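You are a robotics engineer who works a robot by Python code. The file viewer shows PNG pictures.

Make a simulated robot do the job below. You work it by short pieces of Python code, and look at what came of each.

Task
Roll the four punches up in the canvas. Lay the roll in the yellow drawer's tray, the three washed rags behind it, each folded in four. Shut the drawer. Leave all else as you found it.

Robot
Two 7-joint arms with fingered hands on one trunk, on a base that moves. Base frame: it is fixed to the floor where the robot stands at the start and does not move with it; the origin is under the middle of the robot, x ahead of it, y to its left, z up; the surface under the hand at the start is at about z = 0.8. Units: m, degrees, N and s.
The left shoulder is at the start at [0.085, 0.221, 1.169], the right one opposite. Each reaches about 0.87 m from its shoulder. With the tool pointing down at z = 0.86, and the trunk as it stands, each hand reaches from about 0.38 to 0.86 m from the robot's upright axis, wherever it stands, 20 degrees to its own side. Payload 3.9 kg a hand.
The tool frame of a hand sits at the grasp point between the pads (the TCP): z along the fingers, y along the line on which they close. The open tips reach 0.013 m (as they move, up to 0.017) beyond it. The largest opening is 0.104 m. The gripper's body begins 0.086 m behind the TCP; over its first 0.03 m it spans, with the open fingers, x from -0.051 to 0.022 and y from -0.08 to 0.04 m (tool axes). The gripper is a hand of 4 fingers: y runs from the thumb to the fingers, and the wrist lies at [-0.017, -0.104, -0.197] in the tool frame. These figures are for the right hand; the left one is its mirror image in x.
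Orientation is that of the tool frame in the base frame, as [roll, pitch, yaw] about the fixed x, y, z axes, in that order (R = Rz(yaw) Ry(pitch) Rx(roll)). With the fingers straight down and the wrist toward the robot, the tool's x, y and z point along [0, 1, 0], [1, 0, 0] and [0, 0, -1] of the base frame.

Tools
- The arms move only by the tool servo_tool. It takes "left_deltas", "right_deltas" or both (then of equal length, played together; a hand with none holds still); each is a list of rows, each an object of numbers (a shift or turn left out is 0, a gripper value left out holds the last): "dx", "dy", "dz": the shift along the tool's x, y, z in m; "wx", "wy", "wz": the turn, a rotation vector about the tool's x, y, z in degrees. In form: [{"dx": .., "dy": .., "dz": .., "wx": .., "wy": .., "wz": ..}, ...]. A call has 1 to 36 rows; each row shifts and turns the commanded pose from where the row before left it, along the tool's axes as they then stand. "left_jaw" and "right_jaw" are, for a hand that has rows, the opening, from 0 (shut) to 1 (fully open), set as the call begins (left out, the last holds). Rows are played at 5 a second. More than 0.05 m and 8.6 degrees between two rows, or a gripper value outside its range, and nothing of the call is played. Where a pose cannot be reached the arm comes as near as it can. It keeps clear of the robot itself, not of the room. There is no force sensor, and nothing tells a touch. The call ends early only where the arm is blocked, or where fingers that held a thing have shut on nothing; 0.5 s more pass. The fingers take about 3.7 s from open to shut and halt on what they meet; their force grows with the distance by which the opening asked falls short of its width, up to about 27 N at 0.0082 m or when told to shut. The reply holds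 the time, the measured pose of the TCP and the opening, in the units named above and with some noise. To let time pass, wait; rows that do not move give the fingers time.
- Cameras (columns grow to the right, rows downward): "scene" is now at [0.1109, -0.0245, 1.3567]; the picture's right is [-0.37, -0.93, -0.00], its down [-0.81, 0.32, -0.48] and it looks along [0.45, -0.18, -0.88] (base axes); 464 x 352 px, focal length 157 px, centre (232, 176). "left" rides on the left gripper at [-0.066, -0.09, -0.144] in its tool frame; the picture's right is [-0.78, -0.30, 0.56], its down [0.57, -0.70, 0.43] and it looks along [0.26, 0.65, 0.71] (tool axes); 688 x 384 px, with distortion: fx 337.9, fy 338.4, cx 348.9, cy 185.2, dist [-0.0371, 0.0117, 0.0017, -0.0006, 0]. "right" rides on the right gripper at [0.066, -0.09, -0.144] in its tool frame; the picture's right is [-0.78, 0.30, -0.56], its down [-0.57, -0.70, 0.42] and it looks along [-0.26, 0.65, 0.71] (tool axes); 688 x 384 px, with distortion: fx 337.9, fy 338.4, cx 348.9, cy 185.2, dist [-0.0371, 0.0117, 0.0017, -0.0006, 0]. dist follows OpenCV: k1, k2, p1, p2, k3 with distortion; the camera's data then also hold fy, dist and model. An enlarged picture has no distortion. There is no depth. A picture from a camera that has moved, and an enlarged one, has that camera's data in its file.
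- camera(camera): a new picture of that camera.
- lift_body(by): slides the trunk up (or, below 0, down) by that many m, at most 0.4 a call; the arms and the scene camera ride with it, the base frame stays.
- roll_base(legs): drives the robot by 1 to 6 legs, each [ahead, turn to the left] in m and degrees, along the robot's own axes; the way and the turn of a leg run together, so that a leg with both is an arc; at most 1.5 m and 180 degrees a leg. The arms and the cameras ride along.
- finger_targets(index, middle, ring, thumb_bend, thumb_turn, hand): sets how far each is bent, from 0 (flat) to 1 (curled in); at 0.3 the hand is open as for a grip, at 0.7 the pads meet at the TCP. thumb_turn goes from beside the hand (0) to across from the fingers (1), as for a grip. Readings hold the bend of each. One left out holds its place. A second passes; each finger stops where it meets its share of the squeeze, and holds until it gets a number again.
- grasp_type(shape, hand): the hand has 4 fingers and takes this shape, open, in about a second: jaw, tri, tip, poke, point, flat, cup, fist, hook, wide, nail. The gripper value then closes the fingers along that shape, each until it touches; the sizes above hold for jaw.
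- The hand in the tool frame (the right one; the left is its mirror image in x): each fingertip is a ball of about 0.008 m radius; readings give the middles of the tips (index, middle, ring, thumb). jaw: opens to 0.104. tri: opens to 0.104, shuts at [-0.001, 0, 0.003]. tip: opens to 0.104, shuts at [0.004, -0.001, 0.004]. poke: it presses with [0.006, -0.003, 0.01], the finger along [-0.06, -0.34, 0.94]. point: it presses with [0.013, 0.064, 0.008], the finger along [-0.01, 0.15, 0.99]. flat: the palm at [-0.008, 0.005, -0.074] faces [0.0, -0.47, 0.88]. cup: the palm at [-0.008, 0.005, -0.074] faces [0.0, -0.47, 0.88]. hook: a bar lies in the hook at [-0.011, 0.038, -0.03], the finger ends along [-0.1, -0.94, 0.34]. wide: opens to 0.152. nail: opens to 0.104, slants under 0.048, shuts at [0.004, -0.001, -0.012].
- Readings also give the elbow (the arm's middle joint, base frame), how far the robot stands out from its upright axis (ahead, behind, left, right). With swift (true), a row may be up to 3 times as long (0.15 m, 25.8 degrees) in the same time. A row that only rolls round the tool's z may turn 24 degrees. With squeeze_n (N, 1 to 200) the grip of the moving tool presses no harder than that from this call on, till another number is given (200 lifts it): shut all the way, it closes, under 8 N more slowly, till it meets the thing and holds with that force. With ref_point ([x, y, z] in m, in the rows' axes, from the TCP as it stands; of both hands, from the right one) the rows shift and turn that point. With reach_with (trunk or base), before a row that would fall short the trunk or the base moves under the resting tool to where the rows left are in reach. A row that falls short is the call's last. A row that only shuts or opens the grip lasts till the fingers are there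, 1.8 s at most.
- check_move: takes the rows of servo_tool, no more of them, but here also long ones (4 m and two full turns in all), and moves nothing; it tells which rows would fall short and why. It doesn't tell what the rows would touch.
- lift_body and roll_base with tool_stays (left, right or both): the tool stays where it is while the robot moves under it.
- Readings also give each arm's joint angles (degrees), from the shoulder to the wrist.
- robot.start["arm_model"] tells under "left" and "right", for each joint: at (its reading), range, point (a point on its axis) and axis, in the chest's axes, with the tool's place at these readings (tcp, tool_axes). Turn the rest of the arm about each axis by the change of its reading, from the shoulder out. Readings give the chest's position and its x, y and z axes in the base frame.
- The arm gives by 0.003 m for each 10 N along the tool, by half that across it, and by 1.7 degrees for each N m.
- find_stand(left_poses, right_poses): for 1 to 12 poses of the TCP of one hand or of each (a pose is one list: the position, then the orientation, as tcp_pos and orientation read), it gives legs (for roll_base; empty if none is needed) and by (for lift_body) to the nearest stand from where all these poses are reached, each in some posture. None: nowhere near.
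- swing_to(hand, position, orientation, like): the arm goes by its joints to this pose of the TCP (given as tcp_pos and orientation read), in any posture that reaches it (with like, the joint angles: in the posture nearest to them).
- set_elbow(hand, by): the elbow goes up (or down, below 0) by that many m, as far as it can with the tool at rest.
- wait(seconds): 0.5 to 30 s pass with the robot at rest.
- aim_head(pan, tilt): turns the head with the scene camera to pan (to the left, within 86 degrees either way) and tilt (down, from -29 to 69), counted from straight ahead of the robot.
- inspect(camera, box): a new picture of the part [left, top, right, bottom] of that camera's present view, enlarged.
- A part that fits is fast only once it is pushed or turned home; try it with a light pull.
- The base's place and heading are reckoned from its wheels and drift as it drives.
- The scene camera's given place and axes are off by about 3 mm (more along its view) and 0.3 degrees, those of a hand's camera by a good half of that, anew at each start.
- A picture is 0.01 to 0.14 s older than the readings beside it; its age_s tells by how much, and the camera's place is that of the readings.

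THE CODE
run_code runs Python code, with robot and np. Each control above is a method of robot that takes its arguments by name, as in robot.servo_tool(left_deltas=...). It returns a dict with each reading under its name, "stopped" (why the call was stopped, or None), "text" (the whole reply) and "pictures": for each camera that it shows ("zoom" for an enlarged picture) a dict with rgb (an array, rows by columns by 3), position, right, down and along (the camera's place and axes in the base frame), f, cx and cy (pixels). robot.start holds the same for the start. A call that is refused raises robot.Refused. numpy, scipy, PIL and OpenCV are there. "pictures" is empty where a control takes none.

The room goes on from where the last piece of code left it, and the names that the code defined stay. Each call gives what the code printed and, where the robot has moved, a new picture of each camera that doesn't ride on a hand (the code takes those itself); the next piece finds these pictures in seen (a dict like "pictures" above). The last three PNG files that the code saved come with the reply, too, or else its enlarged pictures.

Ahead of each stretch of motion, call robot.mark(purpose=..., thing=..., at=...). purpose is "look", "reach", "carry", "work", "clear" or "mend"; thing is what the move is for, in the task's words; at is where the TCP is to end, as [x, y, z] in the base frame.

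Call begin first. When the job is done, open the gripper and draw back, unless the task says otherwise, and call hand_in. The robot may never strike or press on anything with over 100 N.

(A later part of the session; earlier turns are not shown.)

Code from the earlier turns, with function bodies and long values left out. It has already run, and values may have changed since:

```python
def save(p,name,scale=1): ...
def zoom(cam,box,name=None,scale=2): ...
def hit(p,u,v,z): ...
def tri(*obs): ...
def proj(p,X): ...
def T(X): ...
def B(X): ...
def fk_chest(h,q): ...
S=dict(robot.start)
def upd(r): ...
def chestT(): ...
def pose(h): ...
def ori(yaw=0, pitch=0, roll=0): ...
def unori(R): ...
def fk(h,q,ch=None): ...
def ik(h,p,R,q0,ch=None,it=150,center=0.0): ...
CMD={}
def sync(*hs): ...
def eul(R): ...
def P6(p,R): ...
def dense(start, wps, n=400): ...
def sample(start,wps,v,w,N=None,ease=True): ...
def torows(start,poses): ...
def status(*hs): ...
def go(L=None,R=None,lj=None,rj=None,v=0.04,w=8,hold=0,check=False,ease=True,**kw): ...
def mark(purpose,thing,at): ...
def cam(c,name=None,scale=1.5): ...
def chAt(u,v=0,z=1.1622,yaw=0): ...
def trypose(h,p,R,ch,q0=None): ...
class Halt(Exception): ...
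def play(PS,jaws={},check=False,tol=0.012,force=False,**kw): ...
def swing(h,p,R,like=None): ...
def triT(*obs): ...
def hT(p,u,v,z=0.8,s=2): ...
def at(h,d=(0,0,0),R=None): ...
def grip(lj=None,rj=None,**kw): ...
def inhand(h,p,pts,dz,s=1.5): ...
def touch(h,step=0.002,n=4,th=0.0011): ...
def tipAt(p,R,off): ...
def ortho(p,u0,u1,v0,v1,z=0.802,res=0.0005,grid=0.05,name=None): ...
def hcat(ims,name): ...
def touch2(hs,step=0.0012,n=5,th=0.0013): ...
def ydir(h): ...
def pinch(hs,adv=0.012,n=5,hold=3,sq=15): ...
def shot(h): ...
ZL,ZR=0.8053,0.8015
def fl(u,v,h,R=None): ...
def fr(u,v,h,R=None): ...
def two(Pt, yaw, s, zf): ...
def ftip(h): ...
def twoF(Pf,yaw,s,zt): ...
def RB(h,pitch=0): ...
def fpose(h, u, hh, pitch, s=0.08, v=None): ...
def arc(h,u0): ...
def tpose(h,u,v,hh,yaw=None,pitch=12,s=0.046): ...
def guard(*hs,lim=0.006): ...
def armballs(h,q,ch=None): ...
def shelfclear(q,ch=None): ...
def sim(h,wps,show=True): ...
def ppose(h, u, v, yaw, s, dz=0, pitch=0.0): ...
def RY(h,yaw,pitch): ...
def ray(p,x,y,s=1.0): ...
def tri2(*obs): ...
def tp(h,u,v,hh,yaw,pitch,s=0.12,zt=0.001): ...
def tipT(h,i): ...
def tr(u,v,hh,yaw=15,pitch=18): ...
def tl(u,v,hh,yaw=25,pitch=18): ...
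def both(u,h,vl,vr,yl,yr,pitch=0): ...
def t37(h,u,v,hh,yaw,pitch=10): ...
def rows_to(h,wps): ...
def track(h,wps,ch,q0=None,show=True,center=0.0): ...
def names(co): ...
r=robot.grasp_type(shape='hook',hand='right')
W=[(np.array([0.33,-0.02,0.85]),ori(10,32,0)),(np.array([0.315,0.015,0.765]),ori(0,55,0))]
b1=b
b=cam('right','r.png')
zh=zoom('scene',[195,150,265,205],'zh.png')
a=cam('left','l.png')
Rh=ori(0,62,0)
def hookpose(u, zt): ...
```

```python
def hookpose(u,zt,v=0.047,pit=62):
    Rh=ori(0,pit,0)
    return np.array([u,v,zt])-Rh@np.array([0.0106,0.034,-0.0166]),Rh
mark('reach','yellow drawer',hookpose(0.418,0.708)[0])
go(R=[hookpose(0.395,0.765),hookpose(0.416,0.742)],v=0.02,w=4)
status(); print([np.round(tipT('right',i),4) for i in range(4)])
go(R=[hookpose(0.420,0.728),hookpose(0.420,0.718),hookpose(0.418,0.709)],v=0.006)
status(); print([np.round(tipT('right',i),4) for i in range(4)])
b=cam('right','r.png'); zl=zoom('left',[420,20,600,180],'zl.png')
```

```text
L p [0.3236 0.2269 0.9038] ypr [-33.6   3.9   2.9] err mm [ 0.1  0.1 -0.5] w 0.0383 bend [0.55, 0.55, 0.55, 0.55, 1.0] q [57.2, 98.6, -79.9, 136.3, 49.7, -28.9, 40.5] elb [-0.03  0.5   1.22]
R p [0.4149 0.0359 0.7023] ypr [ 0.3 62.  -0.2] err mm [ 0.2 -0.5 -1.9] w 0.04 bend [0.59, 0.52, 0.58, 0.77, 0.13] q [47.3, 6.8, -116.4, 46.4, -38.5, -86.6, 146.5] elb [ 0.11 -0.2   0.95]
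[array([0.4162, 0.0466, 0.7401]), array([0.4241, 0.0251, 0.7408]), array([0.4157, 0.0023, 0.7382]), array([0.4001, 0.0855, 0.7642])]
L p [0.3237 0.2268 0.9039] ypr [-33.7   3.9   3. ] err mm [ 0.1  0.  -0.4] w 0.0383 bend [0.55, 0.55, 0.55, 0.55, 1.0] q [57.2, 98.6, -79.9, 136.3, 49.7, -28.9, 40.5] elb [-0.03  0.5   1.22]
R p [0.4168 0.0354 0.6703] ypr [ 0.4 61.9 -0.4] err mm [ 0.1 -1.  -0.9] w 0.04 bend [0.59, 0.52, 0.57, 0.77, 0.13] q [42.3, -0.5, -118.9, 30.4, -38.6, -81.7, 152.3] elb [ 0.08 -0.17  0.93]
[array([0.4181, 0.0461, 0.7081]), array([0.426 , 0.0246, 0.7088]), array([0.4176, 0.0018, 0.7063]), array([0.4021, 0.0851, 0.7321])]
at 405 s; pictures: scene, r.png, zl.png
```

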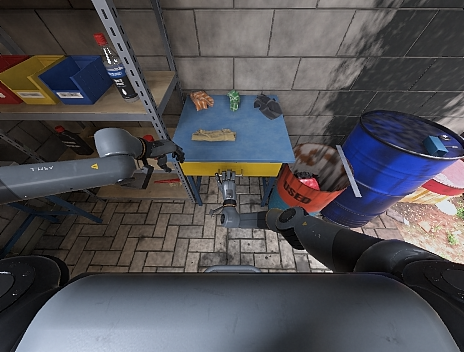

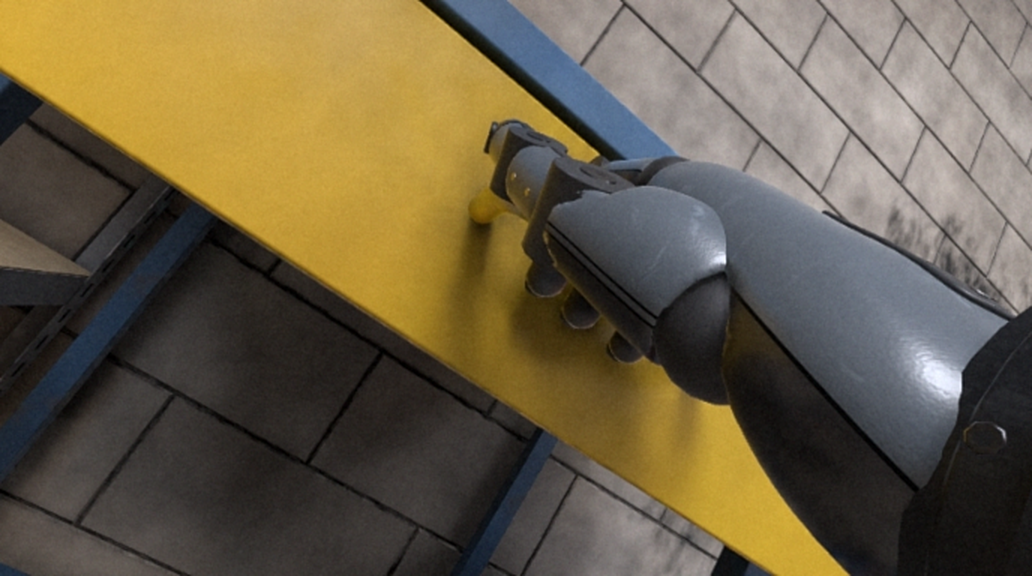

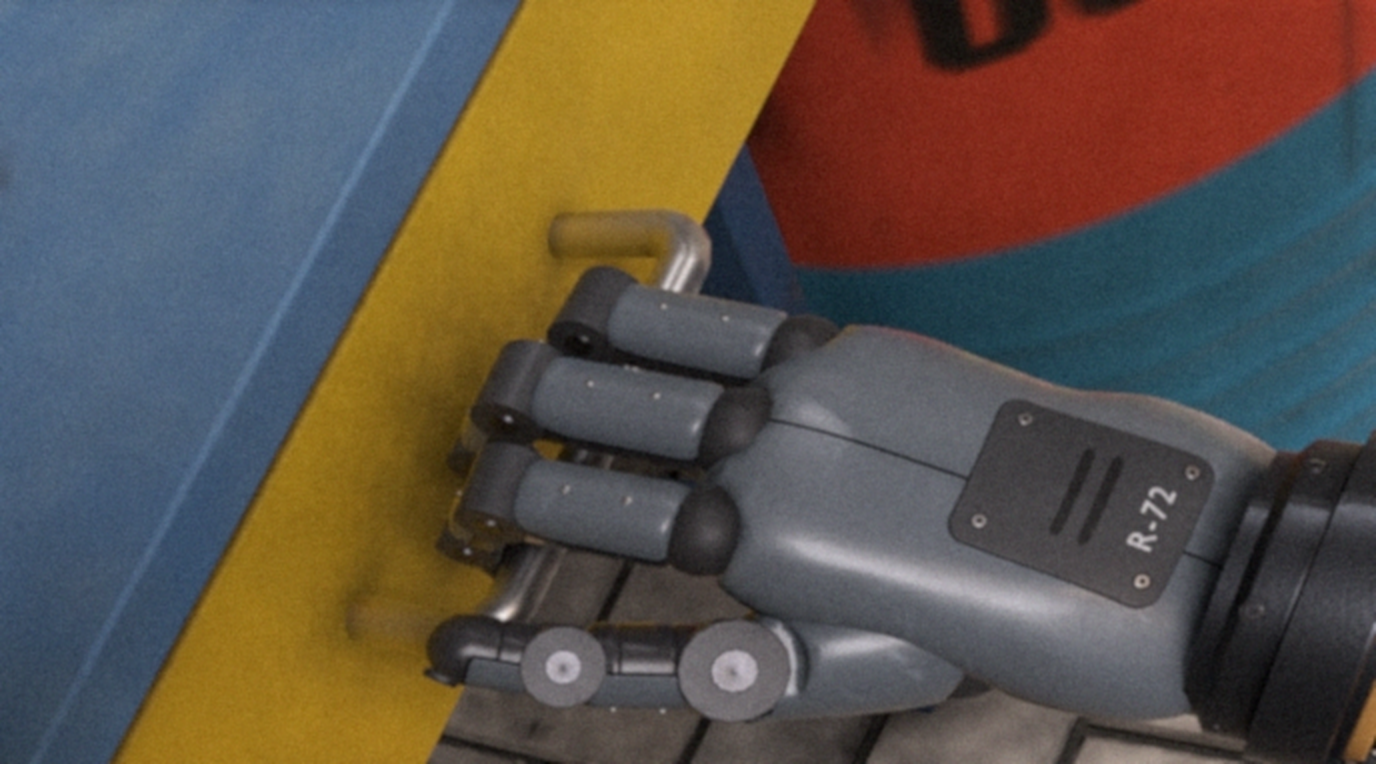

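```python
mark('work','yellow drawer',hookpose(0.14,0.708)[0])
go(R=hookpose(0.398,0.708),v=0.005)
status(); print(S['right_fingertips'])
guard('right',lim=0.009)
go(R=hookpose(0.26,0.708),v=0.018)
status(); print(S['right_fingertips'])
zs=zoom('scene',[170,140,290,230],'zs.png'); a=cam('left','l.png')
```

```text
L p [0.3247 0.2265 0.903 ] ypr [-33.6   3.8   2.9] err mm [ 1.1 -0.3 -1.3] w 0.0383 bend [0.55, 0.55, 0.55, 0.55, 1.0] q [57.2, 98.6, -79.9, 136.2, 49.7, -28.9, 40.5] elb [-0.03  0.5   1.22]
R p [0.404  0.0353 0.6697] ypr [ 0.7 60.8 -0.4] err mm [ 7.3 -1.1 -0.5] w 0.04 bend [0.59, 0.52, 0.57, 0.77, 0.13] q [42.9, 2.5, -117.8, 37.2, -39.3, -83.9, 149.9] elb [ 0.09 -0.19  0.94]
[[0.0111, 0.034, -0.0161], [-0.0109, 0.0383, -0.01], [-0.0329, 0.033, -0.0164], [0.0495, 0.0478, -0.0421]]
L p [0.3244 0.2266 0.9031] ypr [-33.6   3.8   2.9] err mm [ 0.8 -0.2 -1.2] w 0.0383 bend [0.55, 0.55, 0.55, 0.55, 1.0] q [57.1, 98.6, -79.9, 136.2, 49.6, -28.9, 40.5] elb [-0.03  0.5   1.22]
R p [0.2657 0.0358 0.6698] ypr [ 1.1 60.8 -0.8] err mm [ 7.1 -0.6 -0.4] w 0.0397 bend [0.6, 0.52, 0.58, 0.77, 0.13] q [30.2, 10.6, -109.5, 58.1, -57.8, -97.6, 137.5] elb [ 0.04 -0.24  0.9 ]
[[0.01, 0.034, -0.0163], [-0.0109, 0.0383, -0.01], [-0.0336, 0.032, -0.0156], [0.0495, 0.0478, -0.0421]]
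at 409 s; pictures: scene, zs.png, l.png
```

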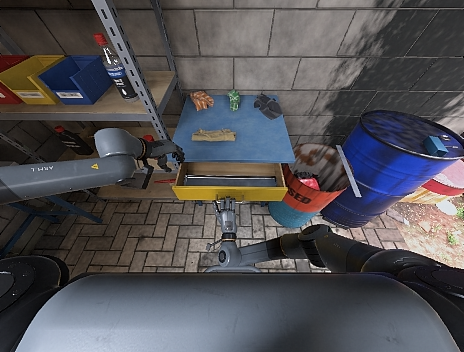

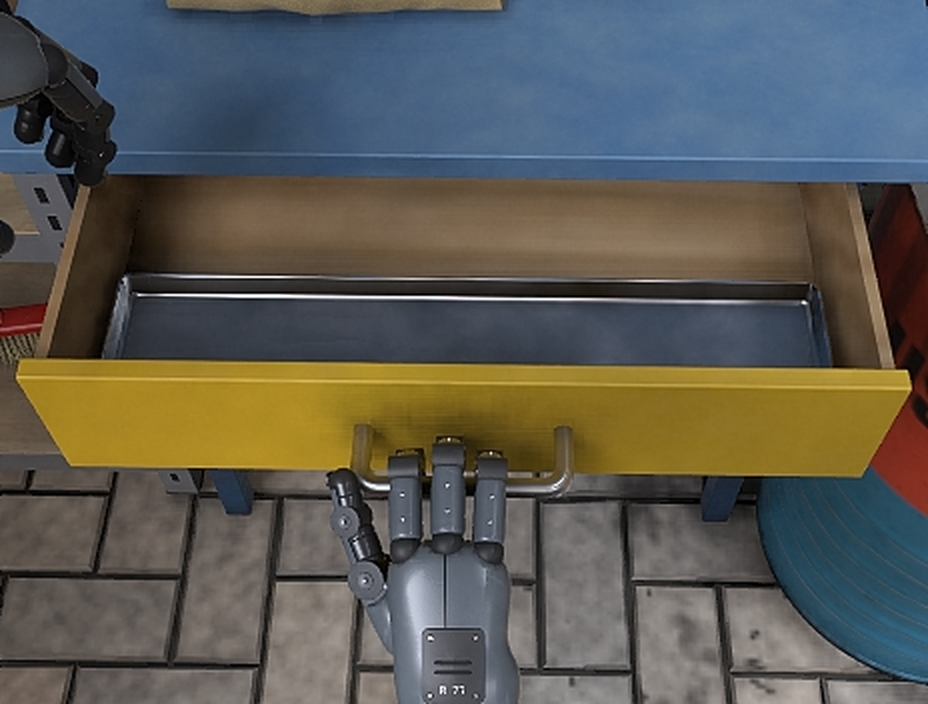

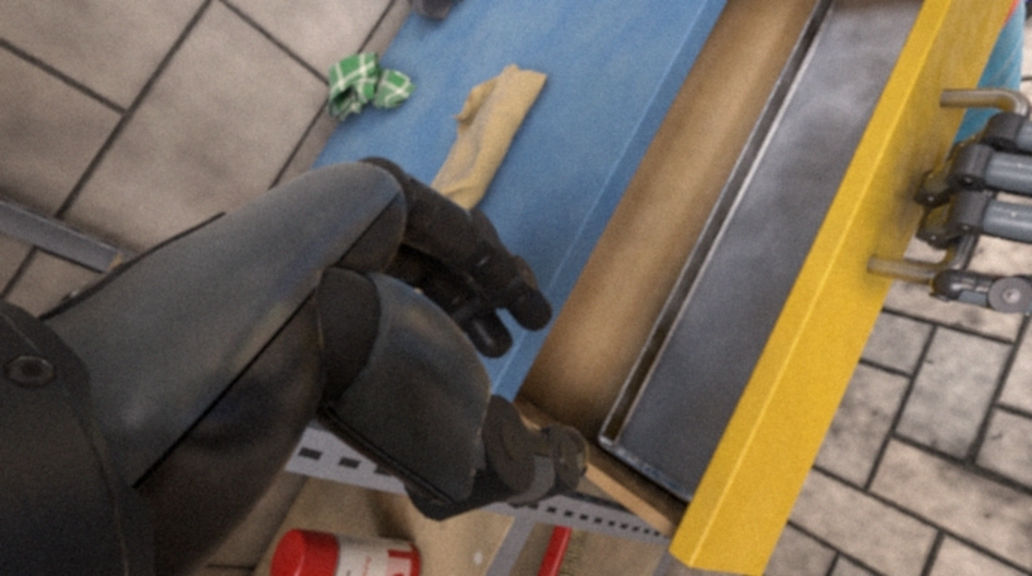

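```python
go(R=hookpose(0.155,0.708,pit=60),v=0.014)
e_=pose('right')[0][0]-CMD['right'][0][0]; print(round(e_*1000,1))
for u_ in (0.141,0.127,0.113,0.099):
    if e_>0.0095: break
    go(R=hookpose(u_,0.708,pit=59),v=0.014)
    e_=pose('right')[0][0]-CMD['right'][0][0]; print(u_,round(e_*1000,1))
status()
zs=zoom('scene',[160,150,300,255],'zs.png'); a=cam('left','l.png')
```

```text
6.0
0.141 6.4
0.127 6.6
0.113 6.3
0.099 6.6
L p [0.3247 0.2265 0.9031] ypr [-33.6   3.8   2.9] err mm [ 1.1 -0.3 -1.2] w 0.0383 bend [0.55, 0.55, 0.55, 0.55, 1.0] q [57.2, 98.6, -79.9, 136.3, 49.8, -28.9, 40.5] elb [-0.03  0.5   1.22]
R p [0.1023 0.0365 0.6692] ypr [ 0.7 57.9 -0.6] err mm [ 6.6  0.1 -1.1] w 0.04 bend [0.6, 0.52, 0.58, 0.77, 0.13] q [5.9, 13.9, -100.1, 66.2, -84.0, -100.5, 127.9] elb [-0.08 -0.26  0.87]
at 415 s; pictures: scene, zs.png, l.png
```

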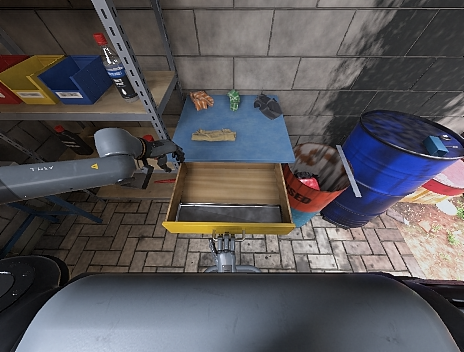

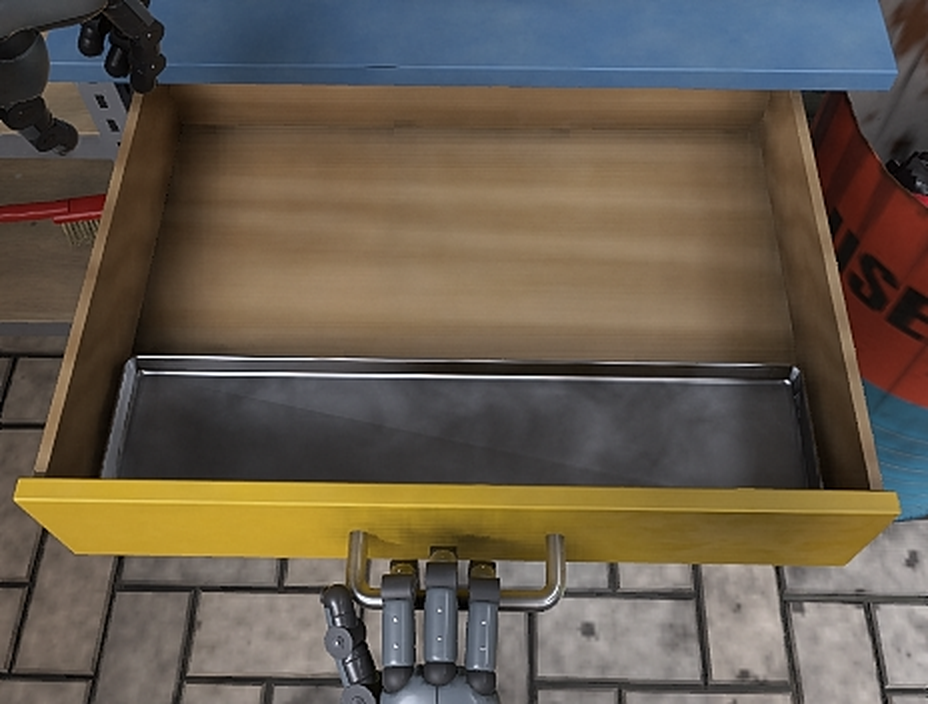

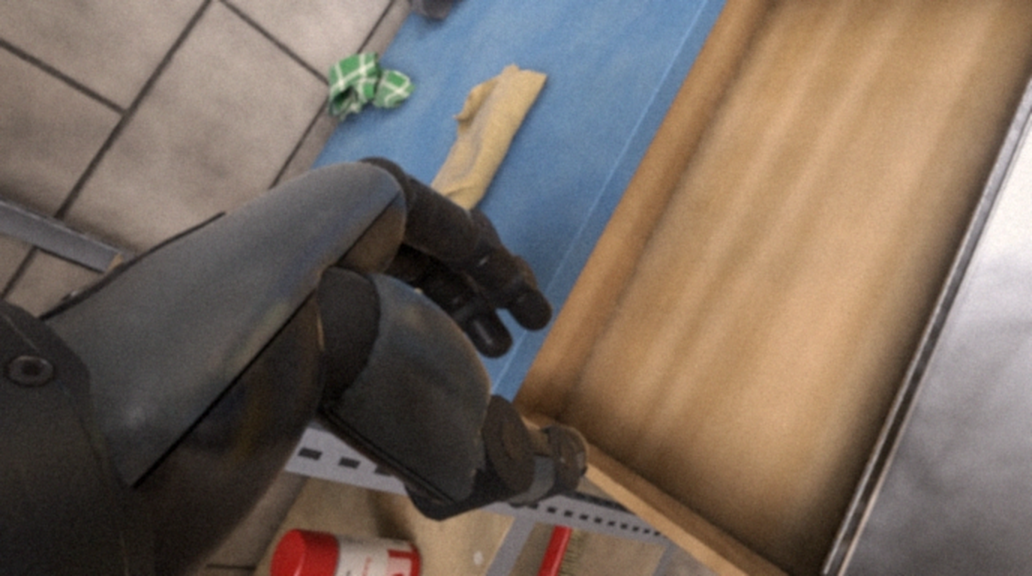

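```python
print('back-left floor',tri2((zs,182,125,2),(a,563,412,1.5)))
for zz_ in (0.665,0.675):
    print(zz_,[np.round(hT(zs,*pt,z=zz_,s=2),3).tolist() for pt in [(182,125),(762,131),(140,374),(790,380),(460,480)]])
print('rim',[np.round(hT(zs,*pt,z=0.69,s=2),3).tolist() for pt in [(133,357),(800,367)]], np.round(hT(a,930,330,z=0.69,s=1.5),3),np.round(hT(a,930,330,z=0.70,s=1.5),3))
print('front top',[np.round(hT(zs,*pt,z=0.775,s=2),3).tolist() for pt in [(20,479),(895,492),(16,499),(899,512)]])
mark('clear','yellow drawer',[0.20,-0.25,0.92])
go(R=[hookpose(0.108,0.711,pit=59),hookpose(0.108,0.742,pit=58)],v=0.010)
status()
WR=[hookpose(0.085,0.80,v=0.02,pit=55),(np.array([0.12,-0.10,0.86]),ori(8,35,0)),(np.array([0.25,-0.24,0.92]),ori(15,12,0))]
WL=[(np.array([0.40,0.19,0.90]),ori(-22,4,0)),(np.array([0.50,0.125,0.89]),ori(-8,2,0)),(np.array([0.575,0.088,0.875]),ori(0,0,0))]
go(L=WL,R=WR,check=True); sim('left',WL)
mark('reach','roll',[0.585,0.085,0.817])
go(L=WL,R=WR,lj=0.85,v=0.04,w=7)
status()
a=cam('left','l.png'); zs=zoom('scene',[175,110,255,165],'zs.png')
```

```text
back-left floor (array([0.4622, 0.2447, 0.6968]), np.float64(0.7))
0.665 [[0.485, 0.256, 0.665], [0.485, -0.234, 0.665], [0.259, 0.246, 0.665], [0.26, -0.221, 0.665], [0.184, 0.014, 0.665]]
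0.675 [[0.478, 0.252, 0.675], [0.477, -0.23, 0.675], [0.254, 0.243, 0.675], [0.255, -0.218, 0.675], [0.181, 0.014, 0.675]]
rim [[0.26, 0.245, 0.69], [0.258, -0.222, 0.69]] [0.26  0.095 0.69 ] [0.258 0.098 0.7  ]
front top [[0.144, 0.263, 0.775], [0.143, -0.235, 0.775], [0.133, 0.262, 0.775], [0.132, -0.235, 0.775]]
L p [0.3237 0.2266 0.9041] ypr [-33.7   3.9   3. ] err mm [ 0.1 -0.2 -0.2] w 0.0383 bend [0.55, 0.55, 0.55, 0.55, 1.0] q [57.2, 98.6, -79.9, 136.3, 49.8, -28.9, 40.5] elb [-0.03  0.5   1.22]
R p [0.1038 0.036  0.7037] ypr [ 0.5 58.2 -0.6] err mm [-0.2 -0.4 -0.7] w 0.0397 bend [0.6, 0.52, 0.58, 0.77, 0.13] q [6.9, 17.2, -99.8, 75.4, -84.9, -101.0, 122.1] elb [-0.07 -0.28  0.88]
12 rows: ["right hand would fall short: row 6, 7, 8, 9, 10, 11, 12 (row 6: the arm would meet the robot's body; short by 0.004 m and 1.0 degrees; another posture of the arm reaches the last pose; with reach_with the robot looks for a place from which the rows are in reach)", 'left fingertips at the last pose, as now bent (base frame): [[0.585, -0.166, 0.871], [0.593, -0.148, 0.871], [0.601, -0.128, 0.875], [0.538, -0.136, 0.872]]']
left min shelf clearance 0.195 max err 0.000 q [ 73.  36. -79.  70.  51. -55.  63.] elb [0.18 0.3  1.12] wr [0.47 0.1  1.07]
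Traceback (most recent call last):
  File "code154", line 13, in <module>
    go(L=WL,R=WR,lj=0.85,v=0.04,w=7)
    ~~^^^^^^^^^^^^^^^^^^^^^^^^^^^^^^
  File "code7", line 59, in go
    return play(PS,{'left':lj,'right':rj},check,**kw)
  File "code10", line 11, in play
    if 'every row is in reach' not in c and not force: raise Halt(c['text'])
                                                       ^^^^^^^^^^^^^^^^^^^^^
Halt: right hand would fall short: row 6, 7, 8, 9, 10, 11, 12 (row 6: the arm would meet the robot's body; short by 0.004 m and 1.0 degrees; another posture of the arm reaches the last pose; with reach_with the robot looks for a place from which the rows are in reach)
left fingertips at the last pose, as now bent (base frame): [[0.585, -0.166, 0.871], [0.593, -0.148, 0.871], [0.601, -0.128, 0.875], [0.538, -0.136, 0.872]]
right fingertips at the last pose, as now bent (base frame): [[0.166, -0.314, 0.942], [0.168, -0.335, 0.937], [0.157, -0.356, 0.94], [0.18, -0.276, 0.97]]
at 416 s; pictures: scene
```

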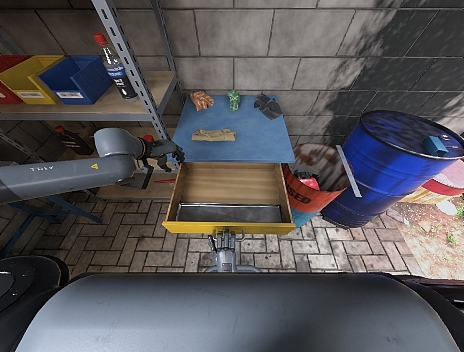

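```python
WR=[(np.array([0.088,-0.04,0.73]),ori(0,56,0)),(np.array([0.088,-0.17,0.765]),ori(4,50,0)),(np.array([0.12,-0.27,0.84]),ori(8,36,0)),(np.array([0.24,-0.28,0.93]),ori(12,15,0))]
WL=[(np.array([0.38,0.20,0.90]),ori(-26,4,0)),(np.array([0.45,0.155,0.895]),ori(-15,3,0)),(np.array([0.52,0.115,0.888]),ori(-6,2,0)),(np.array([0.575,0.088,0.875]),ori(0,0,0))]
go(L=WL,R=WR,lj=0.85,v=0.04,w=7)
status()
a=cam('left','l.png'); zs=zoom('scene',[175,110,255,165],'zs.png'); b=cam('right','r.png')
```

```text
Traceback (most recent call last):
  File "code155", line 3, in <module>
    go(L=WL,R=WR,lj=0.85,v=0.04,w=7)
    ~~^^^^^^^^^^^^^^^^^^^^^^^^^^^^^^
  File "code7", line 59, in go
    return play(PS,{'left':lj,'right':rj},check,**kw)
  File "code10", line 11, in play
    if 'every row is in reach' not in c and not force: raise Halt(c['text'])
                                                       ^^^^^^^^^^^^^^^^^^^^^
Halt: right hand would fall short: row 12, 13, 14 (row 12: joint 3, 4 at its end (1 is at the shoulder); short by 0.02 m and 3.0 degrees; another posture of the arm reaches the last pose; with reach_with the robot looks for a place from which the rows are in reach)
left fingertips at the last pose, as now bent (base frame): [[0.585, -0.166, 0.871], [0.593, -0.148, 0.871], [0.601, -0.128, 0.875], [0.538, -0.136, 0.872]]
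right fingertips at the last pose, as now bent (base frame): [[0.14, -0.348, 0.954], [0.141, -0.369, 0.949], [0.129, -0.389, 0.952], [0.154, -0.311, 0.982]]
at 416 s; pictures: scene
```

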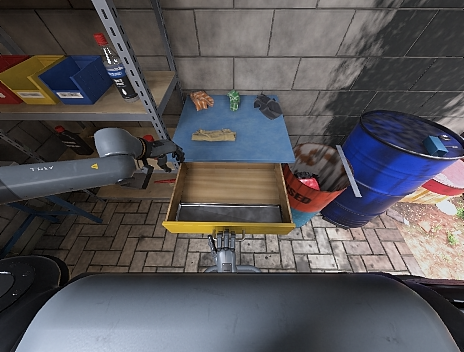

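```python
WR=[(np.array([0.088,-0.04,0.73]),ori(0,56,0)),(np.array([0.09,-0.15,0.775]),ori(4,48,0)),(np.array([0.17,-0.21,0.83]),ori(8,34,0)),(np.array([0.33,-0.20,0.89]),ori(12,18,0))]
sim('right',WR)
go(L=WL,R=WR,lj=0.85,v=0.04,w=7)
status()
a=cam('left','l.png'); zs=zoom('scene',[175,110,255,165],'zs.png'); b=cam('right','r.png')
```

```text
right min shelf clearance 0.000 max err 0.000 q [ 56.  95. -94. 136.  -9. -40. 104.] elb [-0.01 -0.5   1.2 ] wr [ 0.18 -0.25  1.04]
L p [0.5756 0.0872 0.875 ] ypr [-0.  -0.1  0.1] err mm [ 0.6 -0.8  0. ] w 0.0891 bend [0.36, 0.36, 0.36, 0.37, 0.98] q [73.0, 35.1, -78.0, 69.7, 50.9, -55.5, 61.8] elb [0.18 0.3  1.12]
R p [ 0.3294 -0.1999  0.8892] ypr [12.1 17.7 -0.2] err mm [-0.6  0.1 -0.8] w 0.0397 bend [0.6, 0.52, 0.58, 0.77, 0.13] q [50.8, 94.3, -88.3, 136.7, -7.4, -40.8, 101.5] elb [-0.01 -0.5   1.19]
at 420 s; pictures: scene, l.png, zs.png, r.png
```

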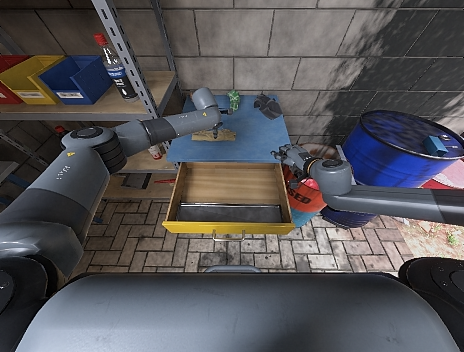

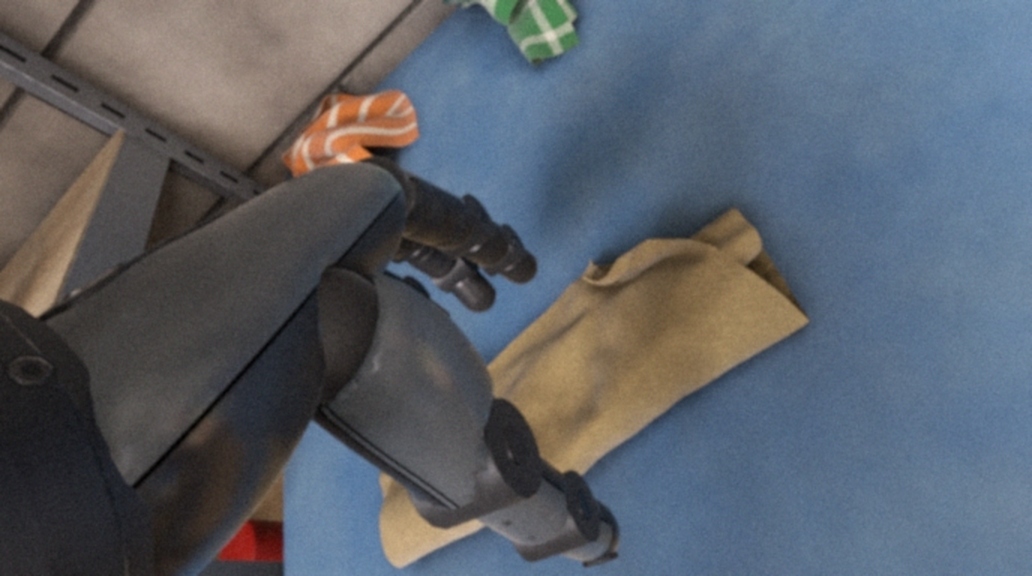

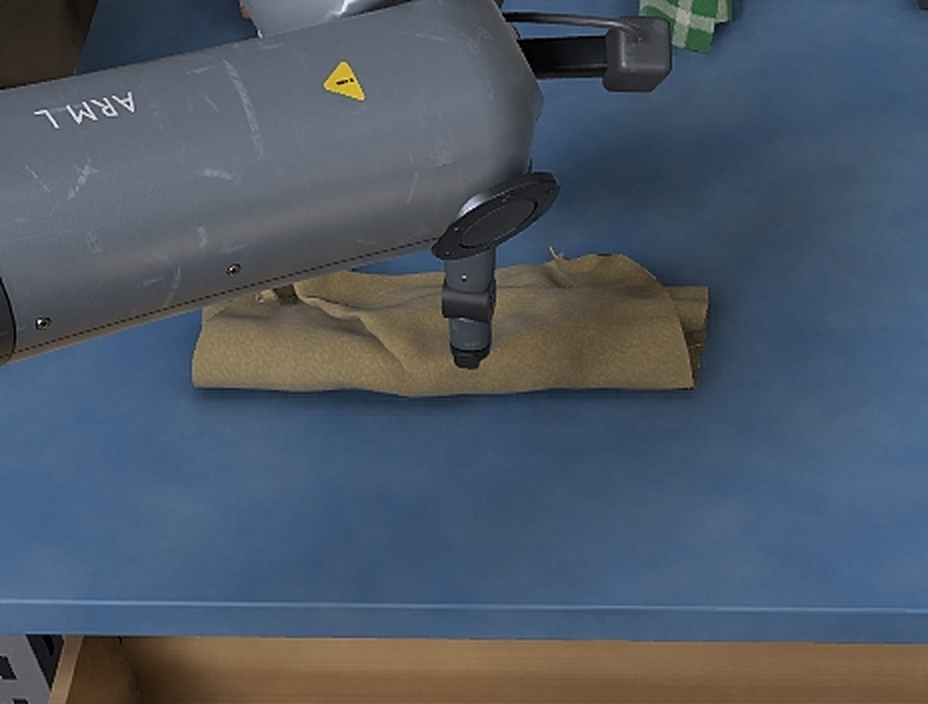

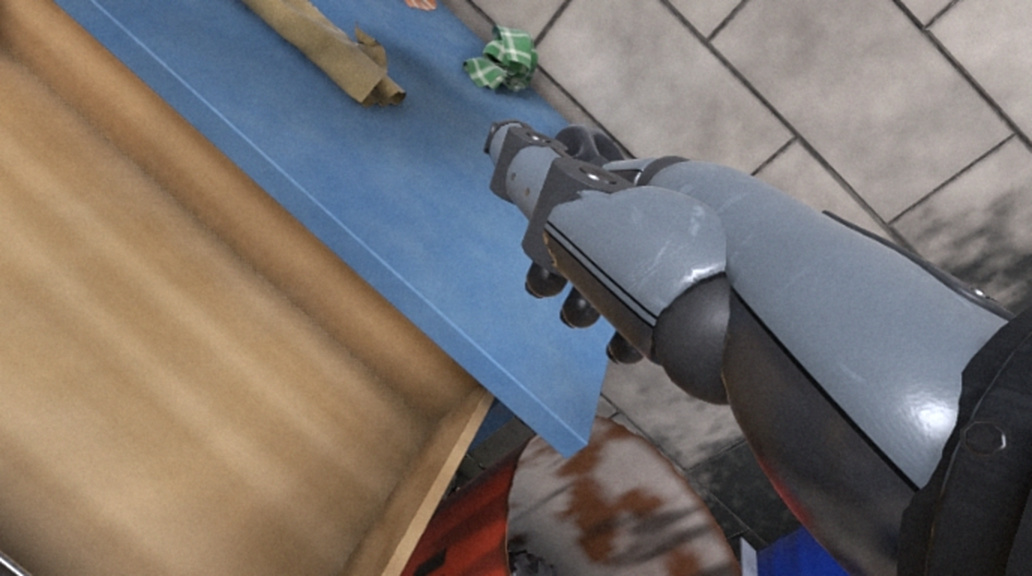

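```python
for pt in [(807,320),(690,395),(590,468),(400,568),(735,209),(585,275),(490,363)]: print(pt,np.round(hT(a,*pt,z=ZL+0.009,s=1.5),4))
zd=zoom('scene',[160,150,300,255],'zd.png')
print('back-right floor',tri2((zd,762,131,2),(b,440,420,1.5)))
zr=zoom('right',[150,180,400,384],'zr.png')
```

```text
(807, 320) [ 0.5653 -0.0028  0.8143]
(690, 395) [0.564  0.0503 0.8143]
(590, 468) [0.5591 0.1029 0.8143]
(400, 568) [0.5634 0.217  0.8143]
(735, 209) [ 0.6263 -0.0107  0.8143]
(585, 275) [0.6458 0.0651 0.8143]
(490, 363) [0.6346 0.1337 0.8143]
back-right floor (array([ 0.4345, -0.2129,  0.7346]), np.float64(2.9))
at 420 s; pictures: zd.png, zr.png
```

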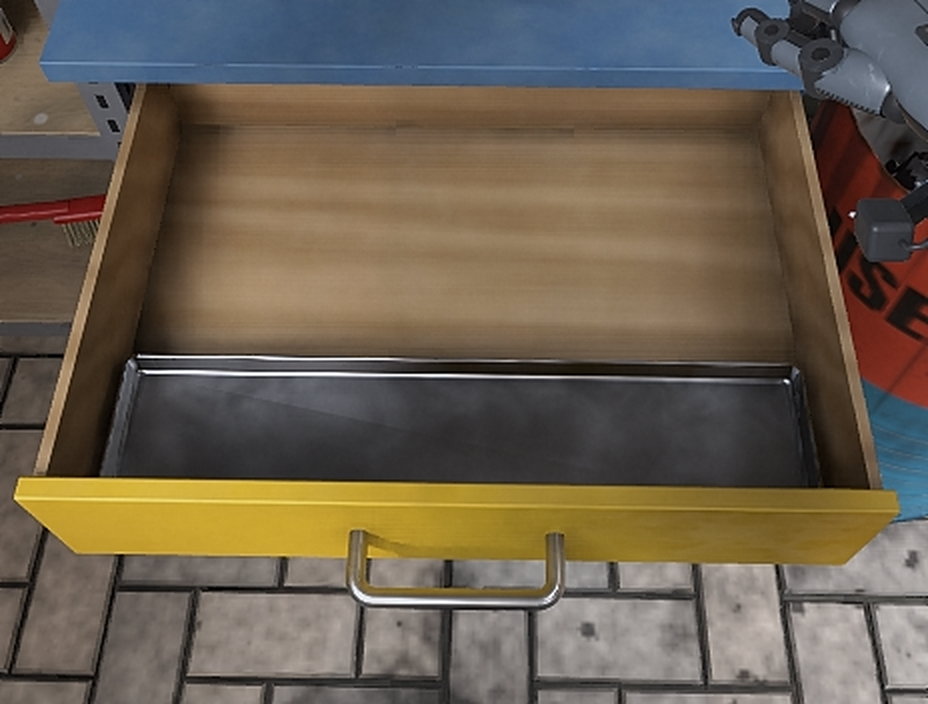

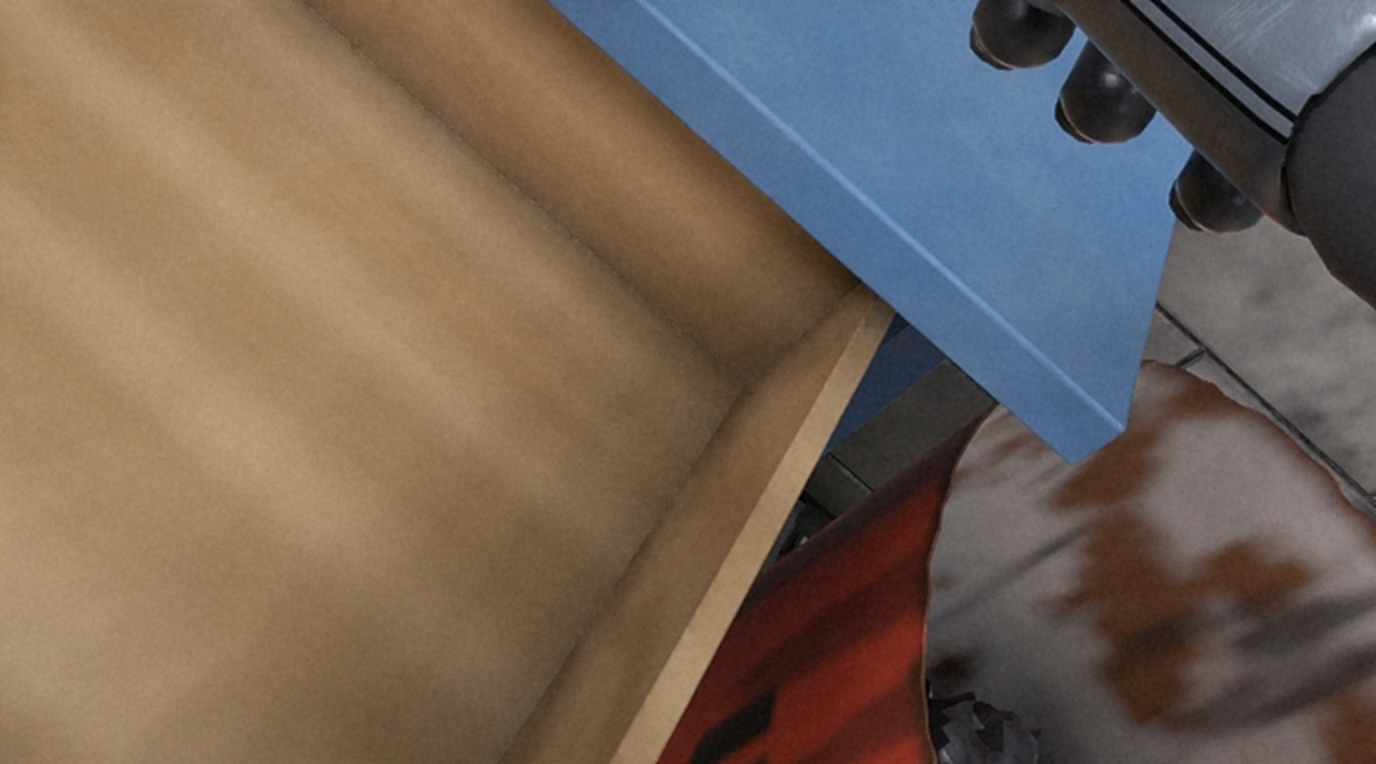

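```python
wi=np.linalg.norm(hT(zd,52,468,z=0.768,s=2)-hT(zd,866,480,z=0.768,s=2))
for zz_ in (0.665,0.68,0.695): print(zz_,round(wi,4),round(np.linalg.norm(hT(zd,182,125,z=zz_,s=2)-hT(zd,762,131,z=zz_,s=2)),4))
Rg=ori(0,0,0)
go(L=[(np.array([0.597,0.086,0.845]),Rg),(np.array([0.598,0.086,0.8195]),Rg)],v=0.014)
touch2(['left'],step=0.0012,n=5,th=0.0008)
status()
a=cam('left','l0.png')
grip(lj=0.0,squeeze_n=20)
status(); print(S['left_fingertips'])
a=cam('left','l.png'); zs=zoom('scene',[185,115,245,160],'zs.png')
```

```text
0.665 0.4722 0.4901
0.68 0.4722 0.4795
0.695 0.4722 0.469
left touch z 0.8182 cmd 0.8171
L p [0.5989 0.0855 0.8182] ypr [-0.1 -0.   0.1] err mm [ 0.9 -0.5  1.1] w 0.0891 bend [0.36, 0.36, 0.36, 0.37, 0.98] q [71.7, 25.3, -81.5, 52.7, 52.4, -47.0, 58.0] elb [0.19 0.26 1.09]
R p [ 0.3294 -0.1998  0.8892] ypr [12.  17.8 -0.2] err mm [-0.6  0.2 -0.8] w 0.0397 bend [0.6, 0.52, 0.58, 0.77, 0.13] q [50.7, 94.4, -88.2, 136.8, -7.5, -40.9, 101.5] elb [-0.01 -0.5   1.19]
L p [0.5983 0.0846 0.8185] ypr [-0.1 -0.1  0.1] err mm [ 0.3 -1.4  1.4] w 0.0513 bend [0.55, 0.55, 0.57, 0.46, 0.99] q [71.7, 25.3, -81.5, 52.7, 52.6, -47.1, 57.9] elb [0.19 0.26 1.09]
R p [ 0.3292 -0.2001  0.8892] ypr [12.  17.8 -0.2] err mm [-0.8 -0.1 -0.8] w 0.0397 bend [0.6, 0.52, 0.58, 0.77, 0.13] q [50.7, 94.4, -88.2, 136.8, -7.5, -40.9, 101.5] elb [-0.01 -0.5   1.19]
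[[-0.0089, 0.0268, 0.0039], [0.0103, 0.0267, 0.0034], [0.0326, 0.0251, 0.0004], [0.0002, -0.0438, 0.0032]]
at 427 s; pictures: scene, l0.png, l.png, zs.png
```

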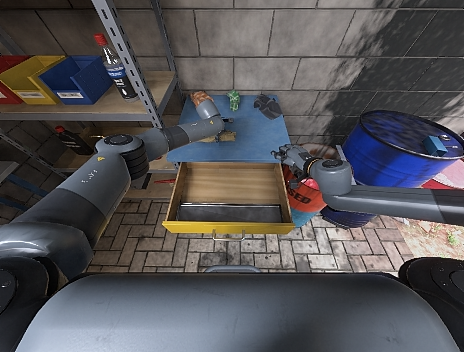

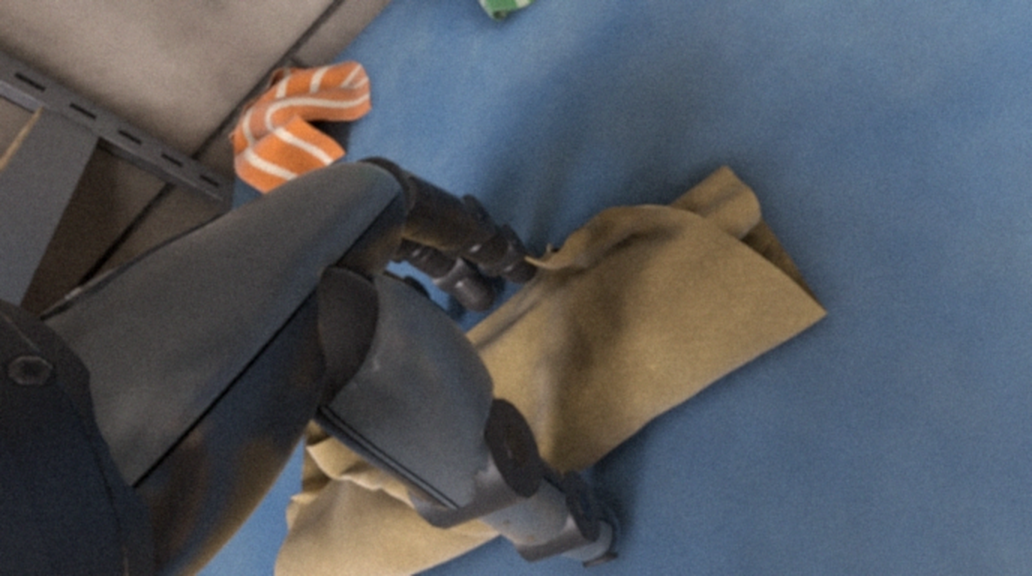

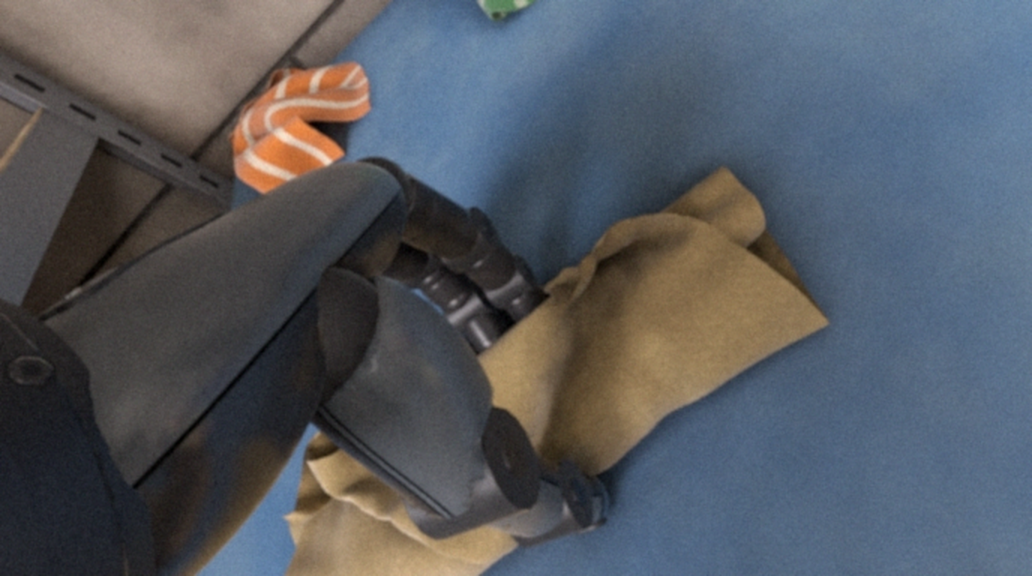

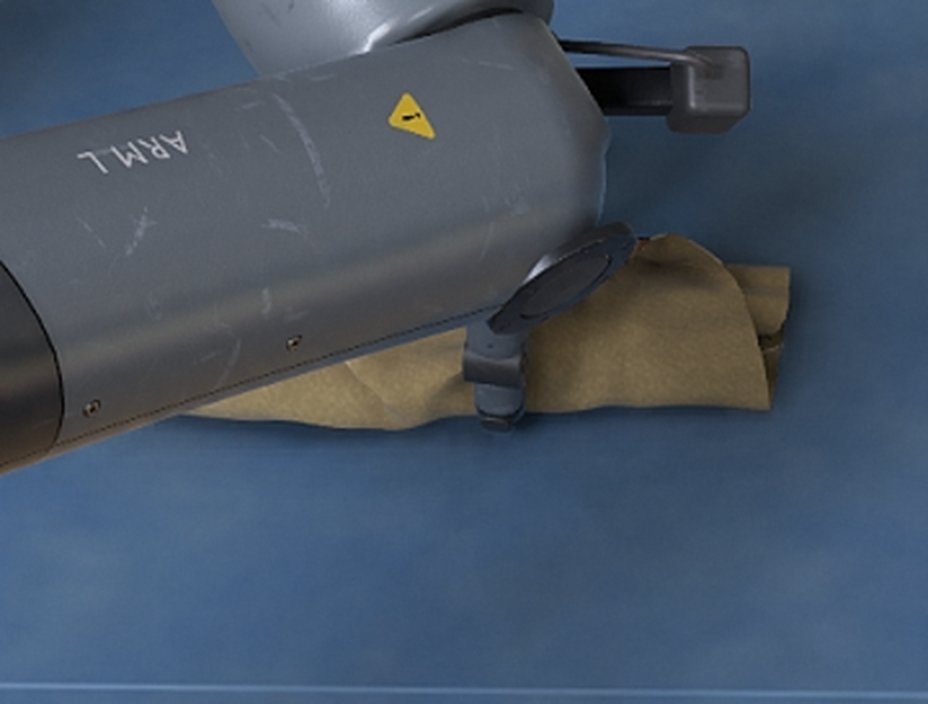

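```python
mark('carry','roll',[0.22,0.05,0.70])
go(L=at('left',(0,0,0.010)),v=0.0012,ease=False)
status(); print(S['left_fingertips'])
go(L=at('left',(0,0,0.016)),v=0.002,ease=False)
status(); print(S['left_fingertips'])
a=cam('left','l.png'); zs=zoom('scene',[185,110,245,155],'zs.png'); zr=zoom('right',[130,0,330,110],'zr.png')
```

```text
L p [0.599  0.0855 0.8289] ypr [-0.1  0.1  0.1] err mm [ 1.  -0.5  1.8] w 0.0408 bend [0.59, 0.57, 0.59, 0.51, 1.0] q [72.2, 26.3, -80.9, 54.2, 52.5, -48.1, 57.9] elb [0.19 0.26 1.1 ]
R p [ 0.3293 -0.2     0.8893] ypr [12.  17.8 -0.2] err mm [-0.7  0.  -0.7] w 0.0397 bend [0.6, 0.52, 0.58, 0.77, 0.13] q [50.7, 94.4, -88.2, 136.8, -7.5, -40.9, 101.5] elb [-0.01 -0.5   1.19]
[[-0.0086, 0.0219, 0.0036], [0.0113, 0.0235, 0.004], [0.0309, 0.0222, 0.0], [-0.0002, -0.0367, 0.0032]]
L p [0.5992 0.0849 0.8438] ypr [-0.  -0.1  0.1] err mm [ 1.2 -1.1  0.7] w 0.0 bend [0.7, 0.72, 0.66, 0.66, 1.0] q [73.1, 27.6, -79.9, 56.2, 53.1, -50.0, 57.5] elb [0.19 0.27 1.1 ]
R p [ 0.3296 -0.1999  0.889 ] ypr [12.  17.8 -0.2] err mm [-0.4  0.1 -1. ] w 0.0397 bend [0.6, 0.52, 0.58, 0.77, 0.13] q [50.7, 94.4, -88.2, 136.8, -7.5, -40.9, 101.5] elb [-0.01 -0.5   1.19]
[[-0.0069, 0.0016, 0.0043], [0.0113, 0.0007, 0.0035], [0.0309, 0.0141, -0.0009], [0.0009, -0.0102, 0.0007]]
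at 432 s; pictures: scene, l.png, zs.png, zr.png
```

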